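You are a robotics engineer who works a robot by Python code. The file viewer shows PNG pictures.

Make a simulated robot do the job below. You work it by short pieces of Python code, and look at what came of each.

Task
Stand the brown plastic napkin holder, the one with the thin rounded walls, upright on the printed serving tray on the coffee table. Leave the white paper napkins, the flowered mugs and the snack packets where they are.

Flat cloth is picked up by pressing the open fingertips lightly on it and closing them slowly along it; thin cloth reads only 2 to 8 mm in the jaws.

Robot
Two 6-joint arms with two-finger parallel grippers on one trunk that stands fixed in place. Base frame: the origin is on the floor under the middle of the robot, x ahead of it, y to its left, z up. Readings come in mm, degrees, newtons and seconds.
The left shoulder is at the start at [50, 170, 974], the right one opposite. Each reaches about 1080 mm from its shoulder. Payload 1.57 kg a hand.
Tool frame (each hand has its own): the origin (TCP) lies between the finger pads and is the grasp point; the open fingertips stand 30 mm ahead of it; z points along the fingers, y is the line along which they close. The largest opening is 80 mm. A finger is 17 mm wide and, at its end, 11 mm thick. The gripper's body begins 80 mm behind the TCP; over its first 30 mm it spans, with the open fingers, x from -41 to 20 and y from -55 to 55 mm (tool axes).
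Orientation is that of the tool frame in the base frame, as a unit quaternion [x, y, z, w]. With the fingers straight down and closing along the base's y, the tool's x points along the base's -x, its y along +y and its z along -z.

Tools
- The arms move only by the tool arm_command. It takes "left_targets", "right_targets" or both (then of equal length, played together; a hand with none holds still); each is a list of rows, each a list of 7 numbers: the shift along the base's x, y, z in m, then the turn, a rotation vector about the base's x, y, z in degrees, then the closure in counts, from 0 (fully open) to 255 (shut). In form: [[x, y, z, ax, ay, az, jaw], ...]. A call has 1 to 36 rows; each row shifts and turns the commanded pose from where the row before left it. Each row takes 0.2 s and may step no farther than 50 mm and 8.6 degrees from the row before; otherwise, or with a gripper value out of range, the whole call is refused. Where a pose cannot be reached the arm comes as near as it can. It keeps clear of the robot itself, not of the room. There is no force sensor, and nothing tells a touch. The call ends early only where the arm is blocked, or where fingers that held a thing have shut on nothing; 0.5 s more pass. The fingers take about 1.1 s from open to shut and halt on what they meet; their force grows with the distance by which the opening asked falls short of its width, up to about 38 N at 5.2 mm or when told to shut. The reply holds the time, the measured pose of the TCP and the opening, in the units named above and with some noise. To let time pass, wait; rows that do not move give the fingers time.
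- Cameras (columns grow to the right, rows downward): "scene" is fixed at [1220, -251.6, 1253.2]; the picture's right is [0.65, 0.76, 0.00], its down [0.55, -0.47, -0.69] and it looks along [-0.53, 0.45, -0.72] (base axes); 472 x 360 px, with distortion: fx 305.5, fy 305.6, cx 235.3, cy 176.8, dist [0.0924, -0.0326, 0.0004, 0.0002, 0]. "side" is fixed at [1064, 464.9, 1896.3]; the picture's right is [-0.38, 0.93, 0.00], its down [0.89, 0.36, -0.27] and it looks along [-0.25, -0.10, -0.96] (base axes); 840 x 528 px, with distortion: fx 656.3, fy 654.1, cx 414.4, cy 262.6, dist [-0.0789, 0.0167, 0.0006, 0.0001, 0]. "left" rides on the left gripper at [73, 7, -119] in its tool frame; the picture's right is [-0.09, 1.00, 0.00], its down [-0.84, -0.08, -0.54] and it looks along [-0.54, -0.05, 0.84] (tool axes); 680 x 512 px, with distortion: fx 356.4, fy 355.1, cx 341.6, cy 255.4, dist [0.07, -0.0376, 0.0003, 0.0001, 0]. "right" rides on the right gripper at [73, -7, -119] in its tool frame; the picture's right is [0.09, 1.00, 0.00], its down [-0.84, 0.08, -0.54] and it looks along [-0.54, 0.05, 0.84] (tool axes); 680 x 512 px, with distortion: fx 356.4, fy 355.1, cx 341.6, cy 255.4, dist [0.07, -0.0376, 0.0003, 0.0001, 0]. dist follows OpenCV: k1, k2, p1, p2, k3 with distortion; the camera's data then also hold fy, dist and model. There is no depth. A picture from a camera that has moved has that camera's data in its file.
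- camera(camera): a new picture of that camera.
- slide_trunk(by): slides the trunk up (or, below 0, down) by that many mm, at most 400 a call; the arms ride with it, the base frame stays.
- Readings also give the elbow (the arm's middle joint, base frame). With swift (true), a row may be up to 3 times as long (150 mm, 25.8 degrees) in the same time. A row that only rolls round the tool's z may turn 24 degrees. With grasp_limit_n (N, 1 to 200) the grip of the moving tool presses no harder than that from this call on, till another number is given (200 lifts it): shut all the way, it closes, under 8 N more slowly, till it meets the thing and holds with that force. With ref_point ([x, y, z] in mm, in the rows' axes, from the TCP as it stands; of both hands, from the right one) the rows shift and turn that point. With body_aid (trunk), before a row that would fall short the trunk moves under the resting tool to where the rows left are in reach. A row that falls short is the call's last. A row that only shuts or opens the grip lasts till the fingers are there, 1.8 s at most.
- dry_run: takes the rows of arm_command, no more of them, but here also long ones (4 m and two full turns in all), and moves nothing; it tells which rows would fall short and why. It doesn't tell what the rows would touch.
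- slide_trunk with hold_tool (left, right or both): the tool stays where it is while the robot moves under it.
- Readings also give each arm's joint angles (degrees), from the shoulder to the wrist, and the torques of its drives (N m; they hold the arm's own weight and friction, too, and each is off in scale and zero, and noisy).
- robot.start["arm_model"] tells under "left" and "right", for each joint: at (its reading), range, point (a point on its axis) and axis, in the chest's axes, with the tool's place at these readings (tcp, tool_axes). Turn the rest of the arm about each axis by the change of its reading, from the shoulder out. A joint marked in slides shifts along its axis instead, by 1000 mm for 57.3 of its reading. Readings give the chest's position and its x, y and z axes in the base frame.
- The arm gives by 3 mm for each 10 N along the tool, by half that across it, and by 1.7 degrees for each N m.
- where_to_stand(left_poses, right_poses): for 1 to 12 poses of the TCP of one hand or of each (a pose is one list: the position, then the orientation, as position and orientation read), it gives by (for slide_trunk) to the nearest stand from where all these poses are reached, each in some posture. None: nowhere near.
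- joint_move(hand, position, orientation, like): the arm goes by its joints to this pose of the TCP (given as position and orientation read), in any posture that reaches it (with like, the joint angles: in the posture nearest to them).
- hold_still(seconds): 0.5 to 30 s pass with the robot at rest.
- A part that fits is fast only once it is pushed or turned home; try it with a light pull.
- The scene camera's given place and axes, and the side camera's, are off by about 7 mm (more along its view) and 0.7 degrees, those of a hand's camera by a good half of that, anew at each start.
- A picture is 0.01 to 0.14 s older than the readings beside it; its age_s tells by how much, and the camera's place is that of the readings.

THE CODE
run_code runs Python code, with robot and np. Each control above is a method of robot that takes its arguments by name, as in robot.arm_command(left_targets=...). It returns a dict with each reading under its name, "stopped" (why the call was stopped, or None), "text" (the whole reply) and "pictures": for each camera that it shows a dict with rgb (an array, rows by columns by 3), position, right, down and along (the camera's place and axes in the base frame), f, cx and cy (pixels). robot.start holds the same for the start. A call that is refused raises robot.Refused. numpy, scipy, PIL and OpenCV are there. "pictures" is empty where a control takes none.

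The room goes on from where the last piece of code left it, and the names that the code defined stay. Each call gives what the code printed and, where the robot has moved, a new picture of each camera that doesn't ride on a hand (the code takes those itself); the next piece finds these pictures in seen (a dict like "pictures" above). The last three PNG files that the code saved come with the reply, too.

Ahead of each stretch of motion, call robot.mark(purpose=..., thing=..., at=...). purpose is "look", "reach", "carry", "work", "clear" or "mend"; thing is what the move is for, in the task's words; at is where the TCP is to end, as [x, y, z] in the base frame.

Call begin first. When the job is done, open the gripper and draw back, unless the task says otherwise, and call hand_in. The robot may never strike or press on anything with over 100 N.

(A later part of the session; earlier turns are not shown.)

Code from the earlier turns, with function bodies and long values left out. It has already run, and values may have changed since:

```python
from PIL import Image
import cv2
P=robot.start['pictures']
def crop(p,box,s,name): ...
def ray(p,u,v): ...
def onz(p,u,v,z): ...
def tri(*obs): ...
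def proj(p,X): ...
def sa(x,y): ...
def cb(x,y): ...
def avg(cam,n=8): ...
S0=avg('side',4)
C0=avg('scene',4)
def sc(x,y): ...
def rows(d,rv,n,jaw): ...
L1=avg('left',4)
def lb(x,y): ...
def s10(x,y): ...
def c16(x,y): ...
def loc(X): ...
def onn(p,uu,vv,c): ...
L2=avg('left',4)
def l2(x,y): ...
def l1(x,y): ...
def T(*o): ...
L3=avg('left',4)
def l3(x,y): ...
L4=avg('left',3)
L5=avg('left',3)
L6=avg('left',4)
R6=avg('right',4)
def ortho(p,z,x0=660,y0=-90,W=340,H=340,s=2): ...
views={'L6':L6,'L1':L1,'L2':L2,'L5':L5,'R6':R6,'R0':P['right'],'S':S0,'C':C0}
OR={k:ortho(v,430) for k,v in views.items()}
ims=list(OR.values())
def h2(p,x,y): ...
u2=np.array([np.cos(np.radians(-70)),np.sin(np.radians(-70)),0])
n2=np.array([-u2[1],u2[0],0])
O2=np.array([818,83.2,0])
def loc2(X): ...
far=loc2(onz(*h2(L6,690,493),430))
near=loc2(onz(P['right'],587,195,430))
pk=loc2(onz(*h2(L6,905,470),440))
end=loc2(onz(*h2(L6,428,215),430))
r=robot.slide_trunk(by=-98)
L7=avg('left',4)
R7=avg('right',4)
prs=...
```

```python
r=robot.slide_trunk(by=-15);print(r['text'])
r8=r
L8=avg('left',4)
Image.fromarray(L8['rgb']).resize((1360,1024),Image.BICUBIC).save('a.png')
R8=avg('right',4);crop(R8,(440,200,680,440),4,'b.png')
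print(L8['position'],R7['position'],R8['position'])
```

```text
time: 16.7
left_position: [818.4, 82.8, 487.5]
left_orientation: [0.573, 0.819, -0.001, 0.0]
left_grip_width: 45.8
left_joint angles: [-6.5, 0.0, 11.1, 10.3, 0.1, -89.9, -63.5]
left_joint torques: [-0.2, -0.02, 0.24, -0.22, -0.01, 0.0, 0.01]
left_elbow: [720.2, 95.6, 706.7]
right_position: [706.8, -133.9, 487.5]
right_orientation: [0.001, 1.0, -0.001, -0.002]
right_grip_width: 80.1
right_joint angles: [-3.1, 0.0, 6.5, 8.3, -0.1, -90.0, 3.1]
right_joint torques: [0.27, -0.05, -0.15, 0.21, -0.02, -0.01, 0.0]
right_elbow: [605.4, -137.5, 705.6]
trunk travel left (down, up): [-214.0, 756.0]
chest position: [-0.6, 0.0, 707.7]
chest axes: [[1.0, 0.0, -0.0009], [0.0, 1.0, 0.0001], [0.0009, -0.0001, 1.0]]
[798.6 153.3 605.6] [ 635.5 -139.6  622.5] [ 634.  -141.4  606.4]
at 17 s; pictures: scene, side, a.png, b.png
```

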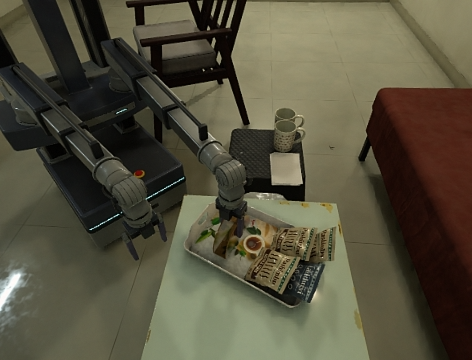

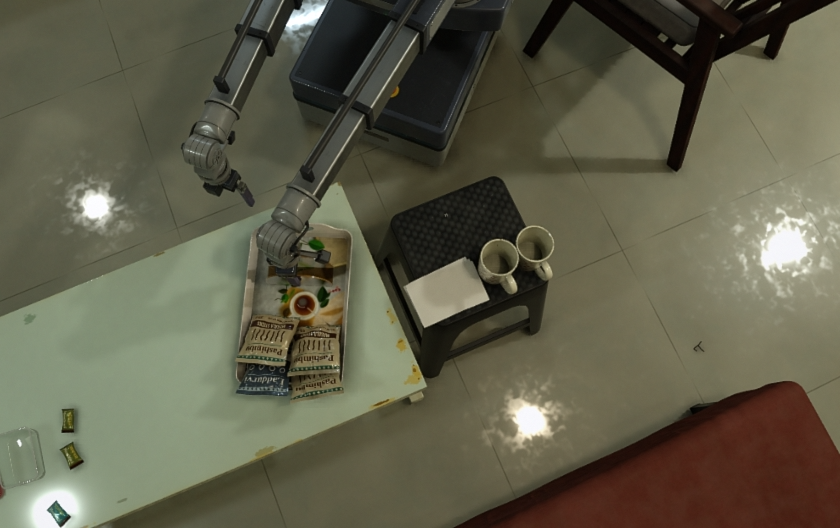

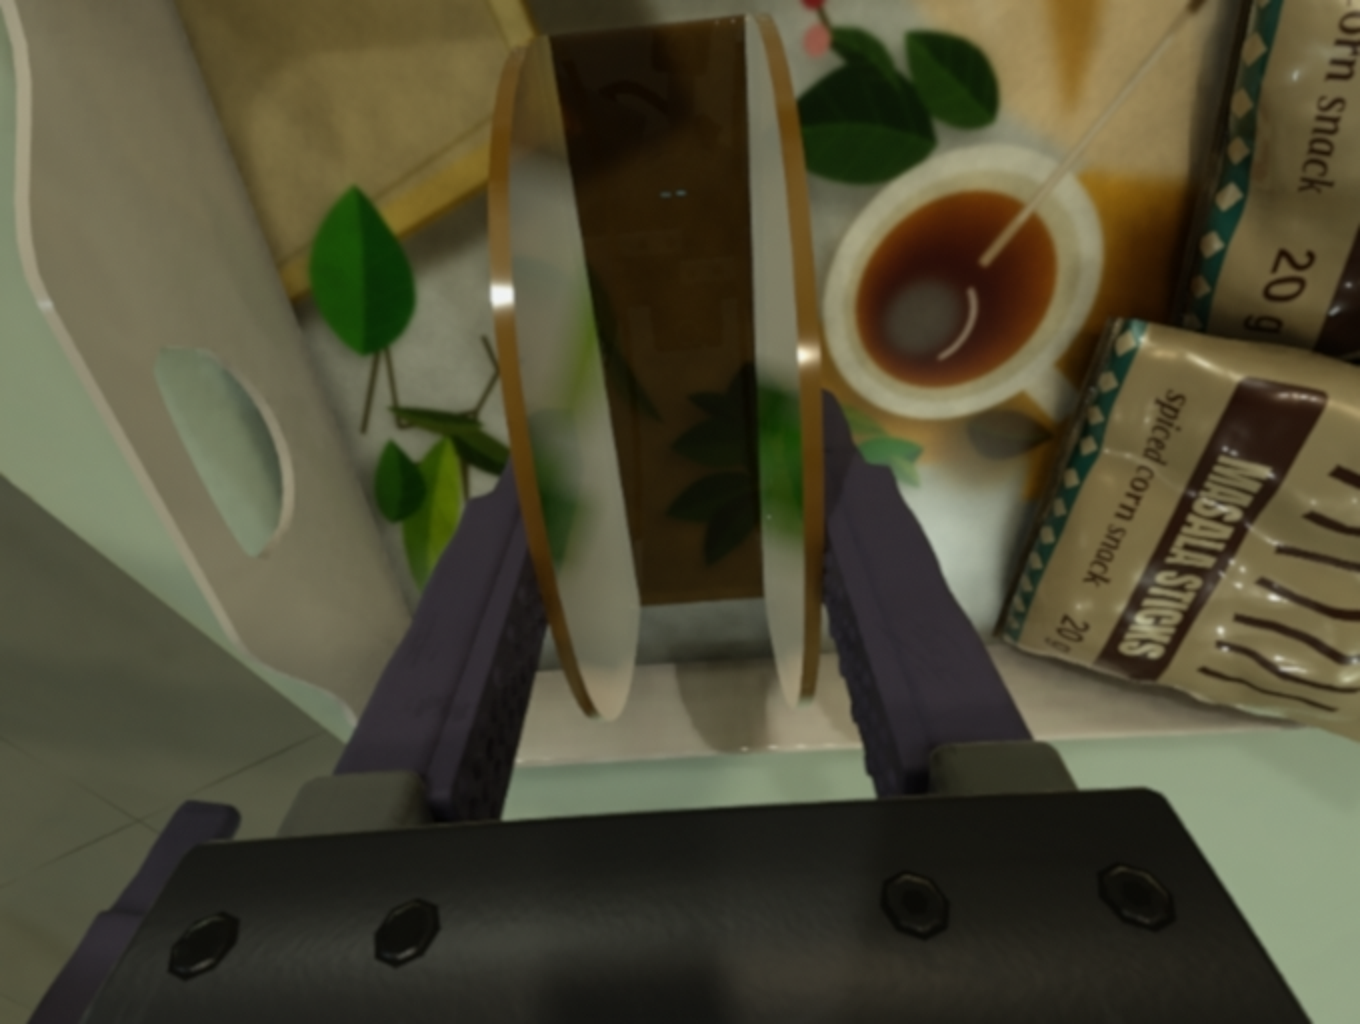

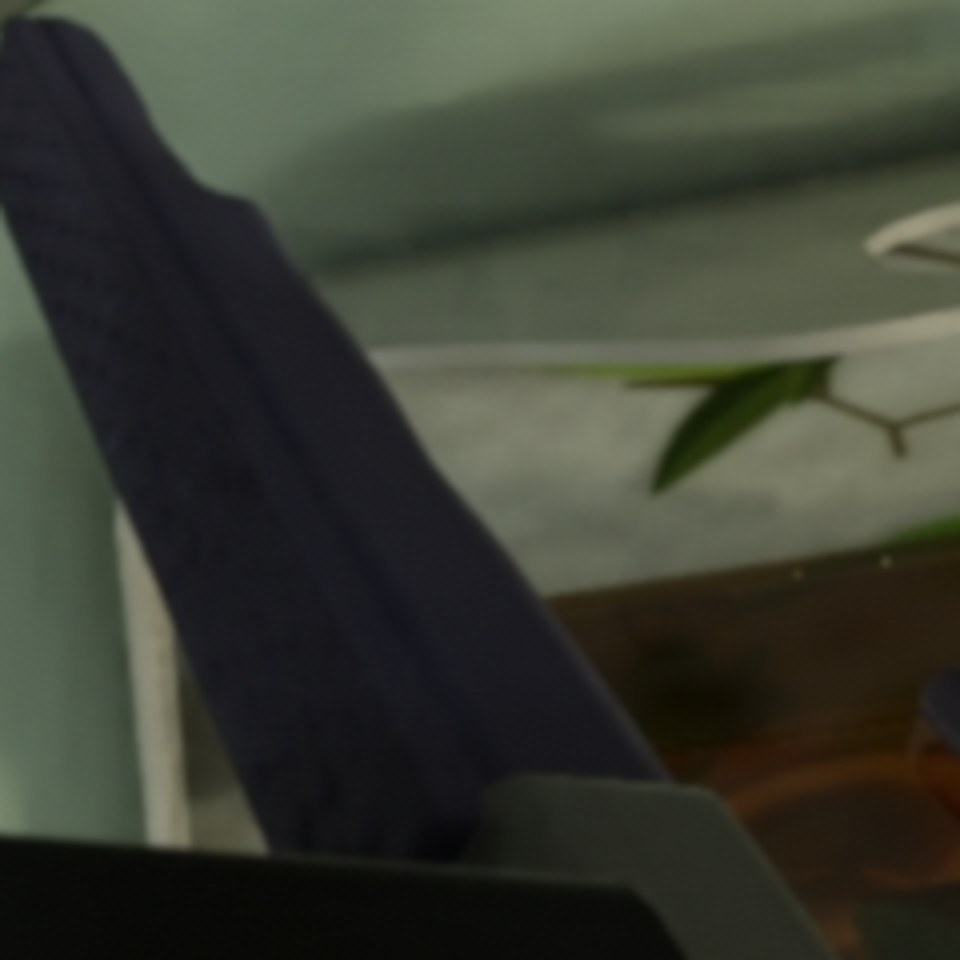

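```python
def r4(p,x,y): return (p,440+(x+.5)/4-.5,200+(y+.5)/4-.5)
for z in (423,426):
    fL=loc2(onz(*h2(L8,497,372),z)); fR=loc2(onz(*r4(R8,895,430),z))
    e=[loc2(onz(*r4(R8,*xy),z)) for xy in [(552,597),(885,544)]]
    w=[loc2(onz(*h2(L8,*xy),429)) for xy in [(640,606),(763,597),(549,37),(745,16)]]
    nc=np.mean([a[1] for a in w]); nw=nc-23.2
    ne=np.mean([a[1] for a in e])+fL[1]-fR[1]
    c=loc2(R8['position']); slope=(c[2]-z)/(ne-c[1])
    print(z,fL,fR,e,nc,'gap',(ne-nw)*slope)
def shift(A,B,box):
    a=cv2.cvtColor(A['rgb'],cv2.COLOR_RGB2GRAY).astype(np.float32)[box[1]:box[3],box[0]:box[2]]
    b=cv2.cvtColor(B['rgb'],cv2.COLOR_RGB2GRAY).astype(np.float32)[box[1]:box[3],box[0]:box[2]]
    return cv2.findTransformECC(a,b,np.eye(2,3,dtype=np.float32),cv2.MOTION_TRANSLATION)[1][:,2]
print(shift(L7,L8,(312,292,390,312)))
pr2=[((472,139),(376,176),(355,184)),((877,191),(961,248),(984,264)),((818,41),(887,33),(906,33)),((466,311),(382,409),(363,432)),((852,258),(921,339),(939,360)),((699,416),(707,539),(708,566)),((928,314),(1029,411),(1053,435))]
for z in (421,424,427,430):
    X=[np.array([onz(*h2(L,*q[i]),z)[:2] for q in pr2]) for i,L in enumerate((L6,L7,L8))]
    print(z,[round(np.linalg.norm(x-x.mean(0)),2) for x in X])
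```

```text
423 [ -3.7 -51.  423. ] [-14.5 -43.9 423. ] [array([ 35.2, -16.1, 423. ]), array([-18. , -16.3, 423. ])] -1.8500000000000005 gap 1.417623674911658
426 [ -4.9 -50.  426. ] [-11.8 -47.2 426. ] [array([ 37.1, -19.9, 426. ]), array([-15.3, -20.1, 426. ])] -1.8500000000000005 gap 1.788893785808729
[-0.23894566  0.31090316]
421 [np.float64(217.51), np.float64(219.26), np.float64(220.53)]
424 [np.float64(215.32), np.float64(215.96), np.float64(216.94)]
427 [np.float64(213.12), np.float64(212.66), np.float64(213.36)]
430 [np.float64(210.93), np.float64(209.36), np.float64(209.78)]
at 17 s; pictures: none, as the robot has not moved
```

```python
r=robot.slide_trunk(by=-2);print(r['left_position'],r['left_grip_width'],r['stopped'])
L9=avg('left',3);print(shift(L7,L9,(312,292,390,312)))
robot.mark(purpose="clear",thing="brown plastic napkin holder",at=[819,83,685])
r=robot.arm_command(left_targets=[[0,0,0,0,0,0,0]]);print(r['text'])
L10=avg('left',3)
Image.fromarray(np.hstack([L9['rgb'],L10['rgb']])).save('a.png')
```

```text
[817.9, 83.2, 486.9] 45.8 None
[-0.10935287  0.77632004]
time: 18.9
left_position: [818.3, 83.2, 486.6]
left_orientation: [0.573, 0.819, -0.002, 0.0]
left_grip_width: 79.6
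left_joint angles: [-6.5, 0.0, 11.1, 10.3, 0.1, -90.0, -63.5]
left_joint torques: [0.04, -0.04, -0.09, -0.08, -0.02, -0.01, 0.0]
left_elbow: [719.7, 94.7, 708.5]
right_position: [707.9, -133.7, 484.6]
right_orientation: [0.001, 1.0, 0.0, -0.002]
right_grip_width: 80.1
right_joint angles: [-3.2, 0.0, 6.5, 8.3, 0.0, -90.0, 3.2]
right_joint torques: [-0.05, -0.08, 0.32, -0.11, -0.02, 0.0, 0.01]
right_elbow: [608.9, -139.8, 704.8]
left joints allow a turn about the tool's z of: [100.0, -230.0]
trunk travel left (down, up): [-212.0, 758.0]
chest position: [0.8, -0.2, 706.3]
chest axes: [[1.0, 0.0, -0.0008], [0.0, 1.0, 0.0001], [0.0008, -0.0001, 1.0]]
at 19 s; pictures: scene, side, a.png
```

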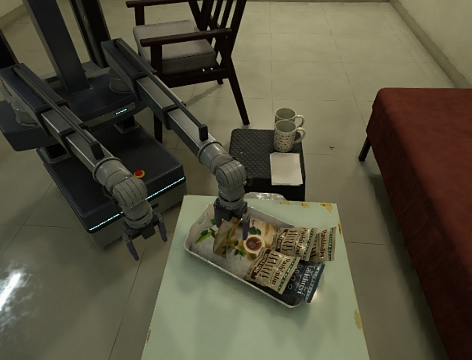

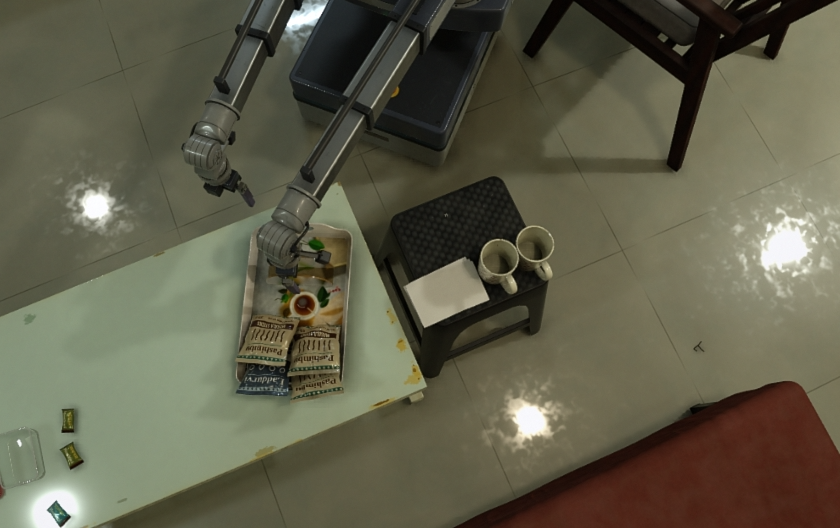

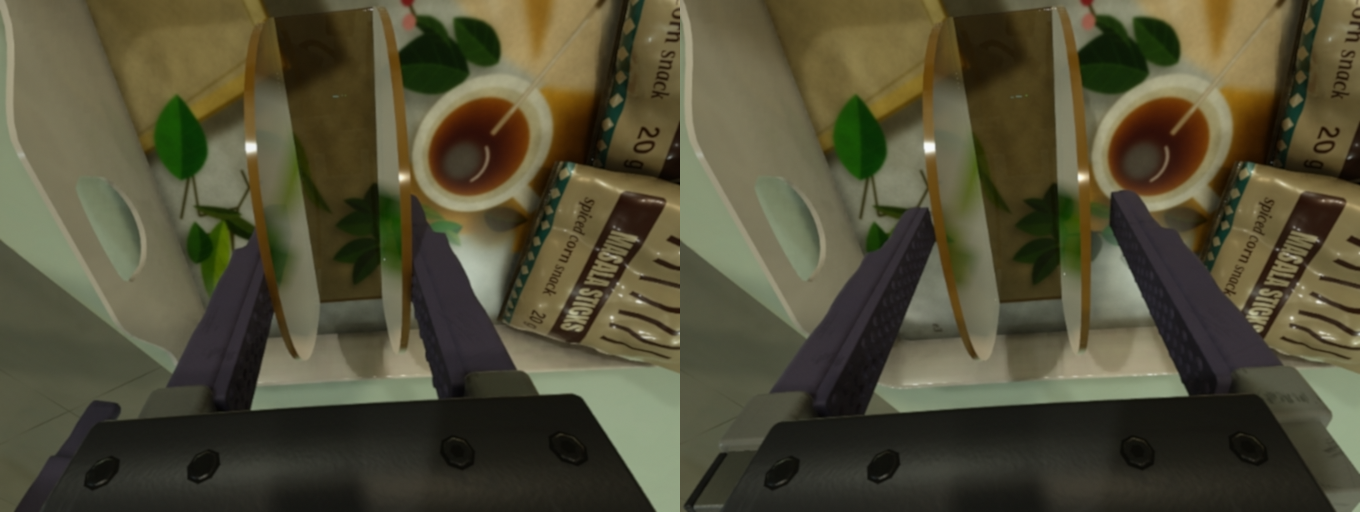

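```python
r=robot.slide_trunk(by=200);print(r['text'])
L11=avg('left',2);Image.fromarray(L11['rgb']).save('a.png')
S1=avg('side',2);C1=avg('scene',2)
Image.fromarray(np.vstack([S0['rgb'][200:410,220:580],S1['rgb'][200:410,220:580]])).resize((1080,1260),Image.BICUBIC).save('b.png')
crop(C1,(170,95,350,320),5,'c.png')
```

```text
time: 21.7
left_position: [817.8, 81.8, 684.6]
left_orientation: [0.573, 0.819, -0.002, 0.0]
left_grip_width: 79.6
left_joint angles: [-6.5, 0.0, 11.1, 10.3, 0.1, -90.0, -63.5]
left_joint torques: [0.3, -0.05, 0.01, 0.09, -0.02, -0.03, -0.03]
left_elbow: [717.0, 93.1, 906.1]
right_position: [709.0, -134.6, 685.1]
right_orientation: [0.001, 1.0, 0.0, -0.002]
right_grip_width: 80.1
right_joint angles: [-3.2, 0.0, 6.5, 8.3, 0.0, -90.0, 3.2]
right_joint torques: [0.03, -0.04, -0.09, 0.18, 0.0, 0.0, 0.01]
right_elbow: [607.0, -139.1, 909.1]
trunk travel left (down, up): [-412.0, 558.0]
chest position: [0.8, -0.1, 905.0]
chest axes: [[1.0, 0.0, -0.0009], [0.0, 1.0, 0.0001], [0.0009, -0.0001, 1.0]]
at 22 s; pictures: scene, side, a.png, b.png, c.png
```

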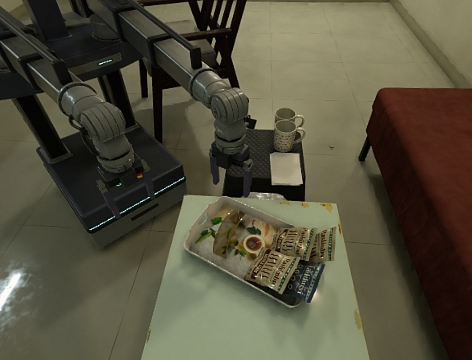

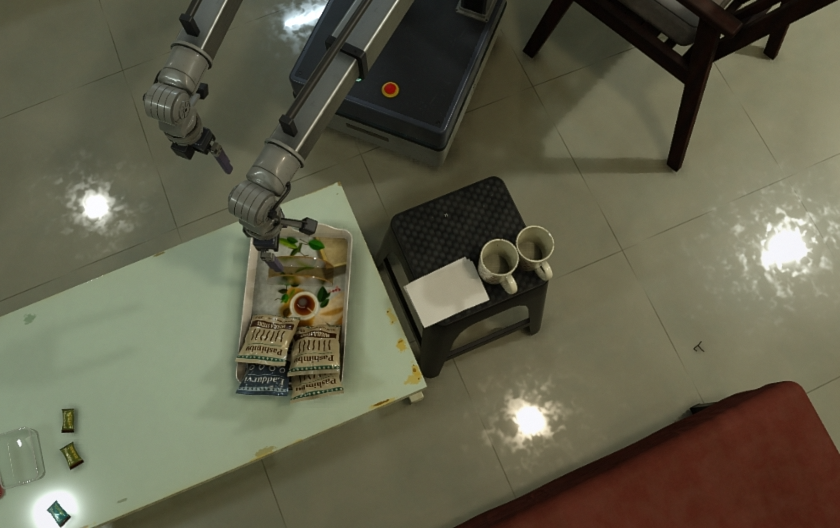

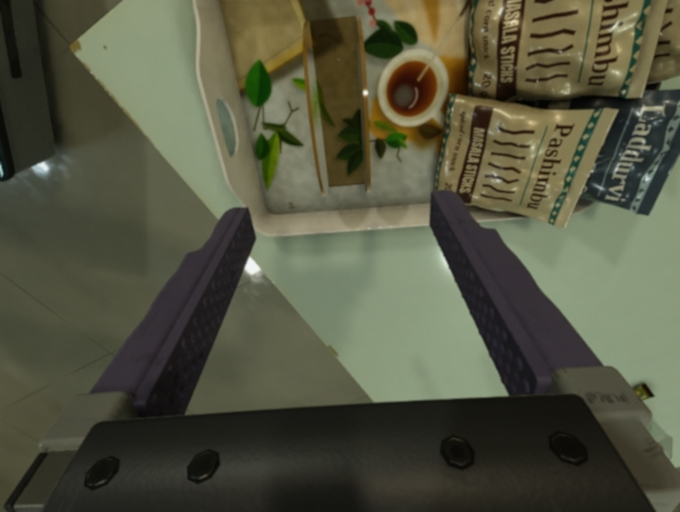

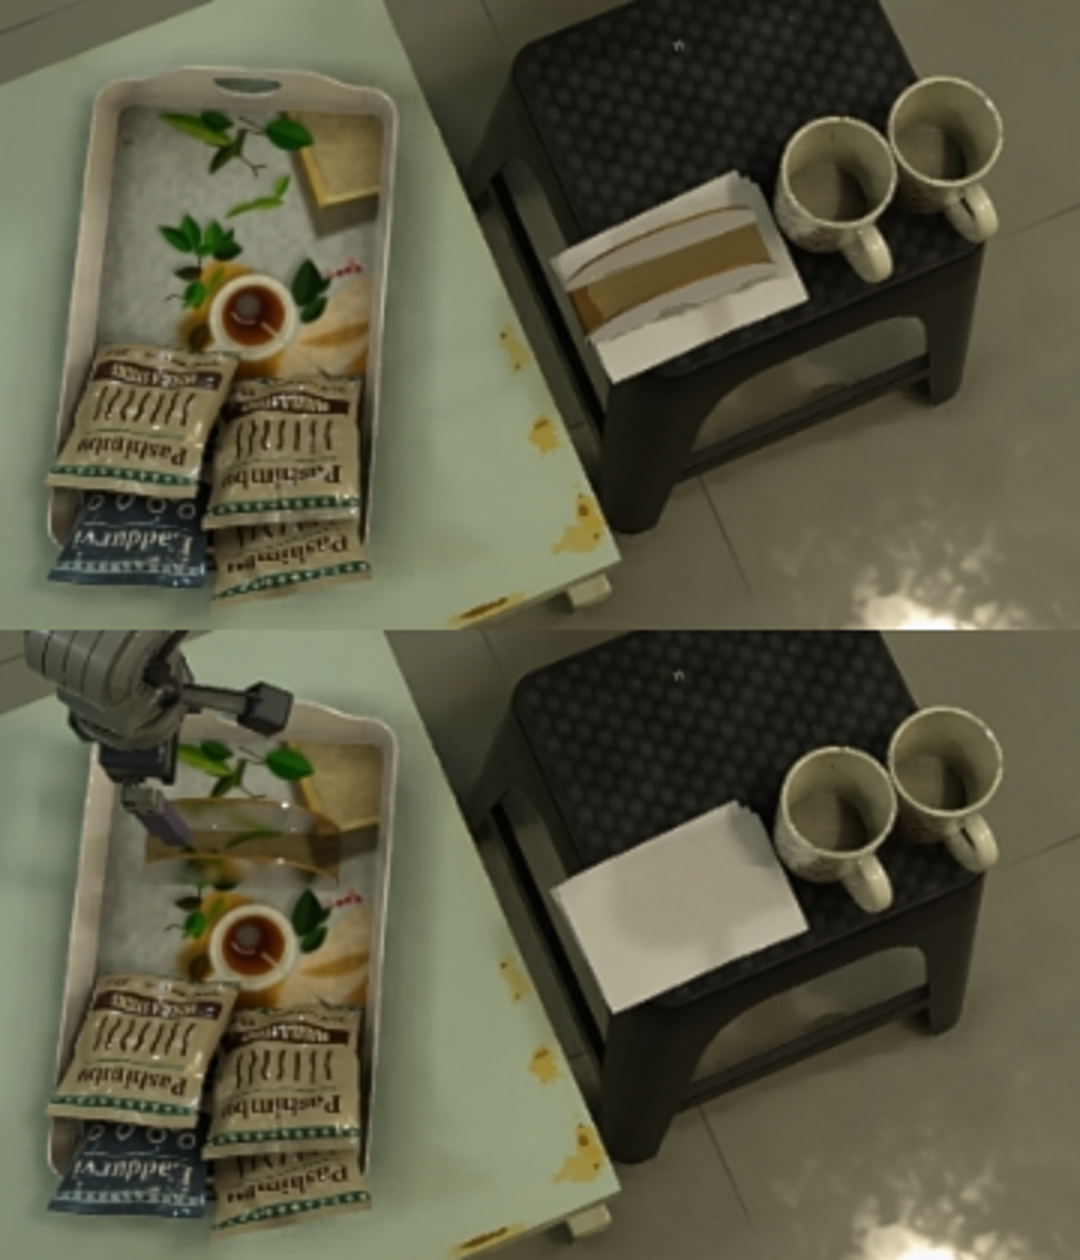

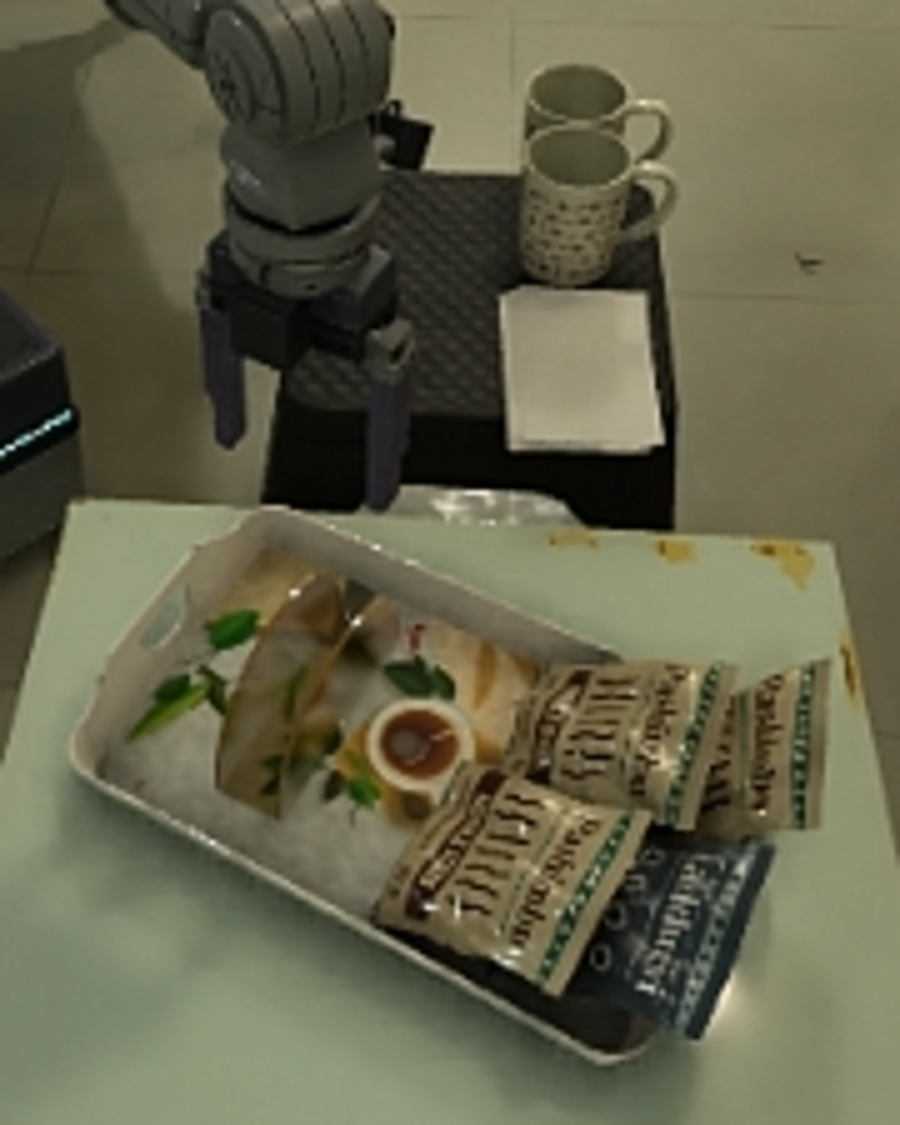

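Request:
hand_in()

```text
Handed in.
```

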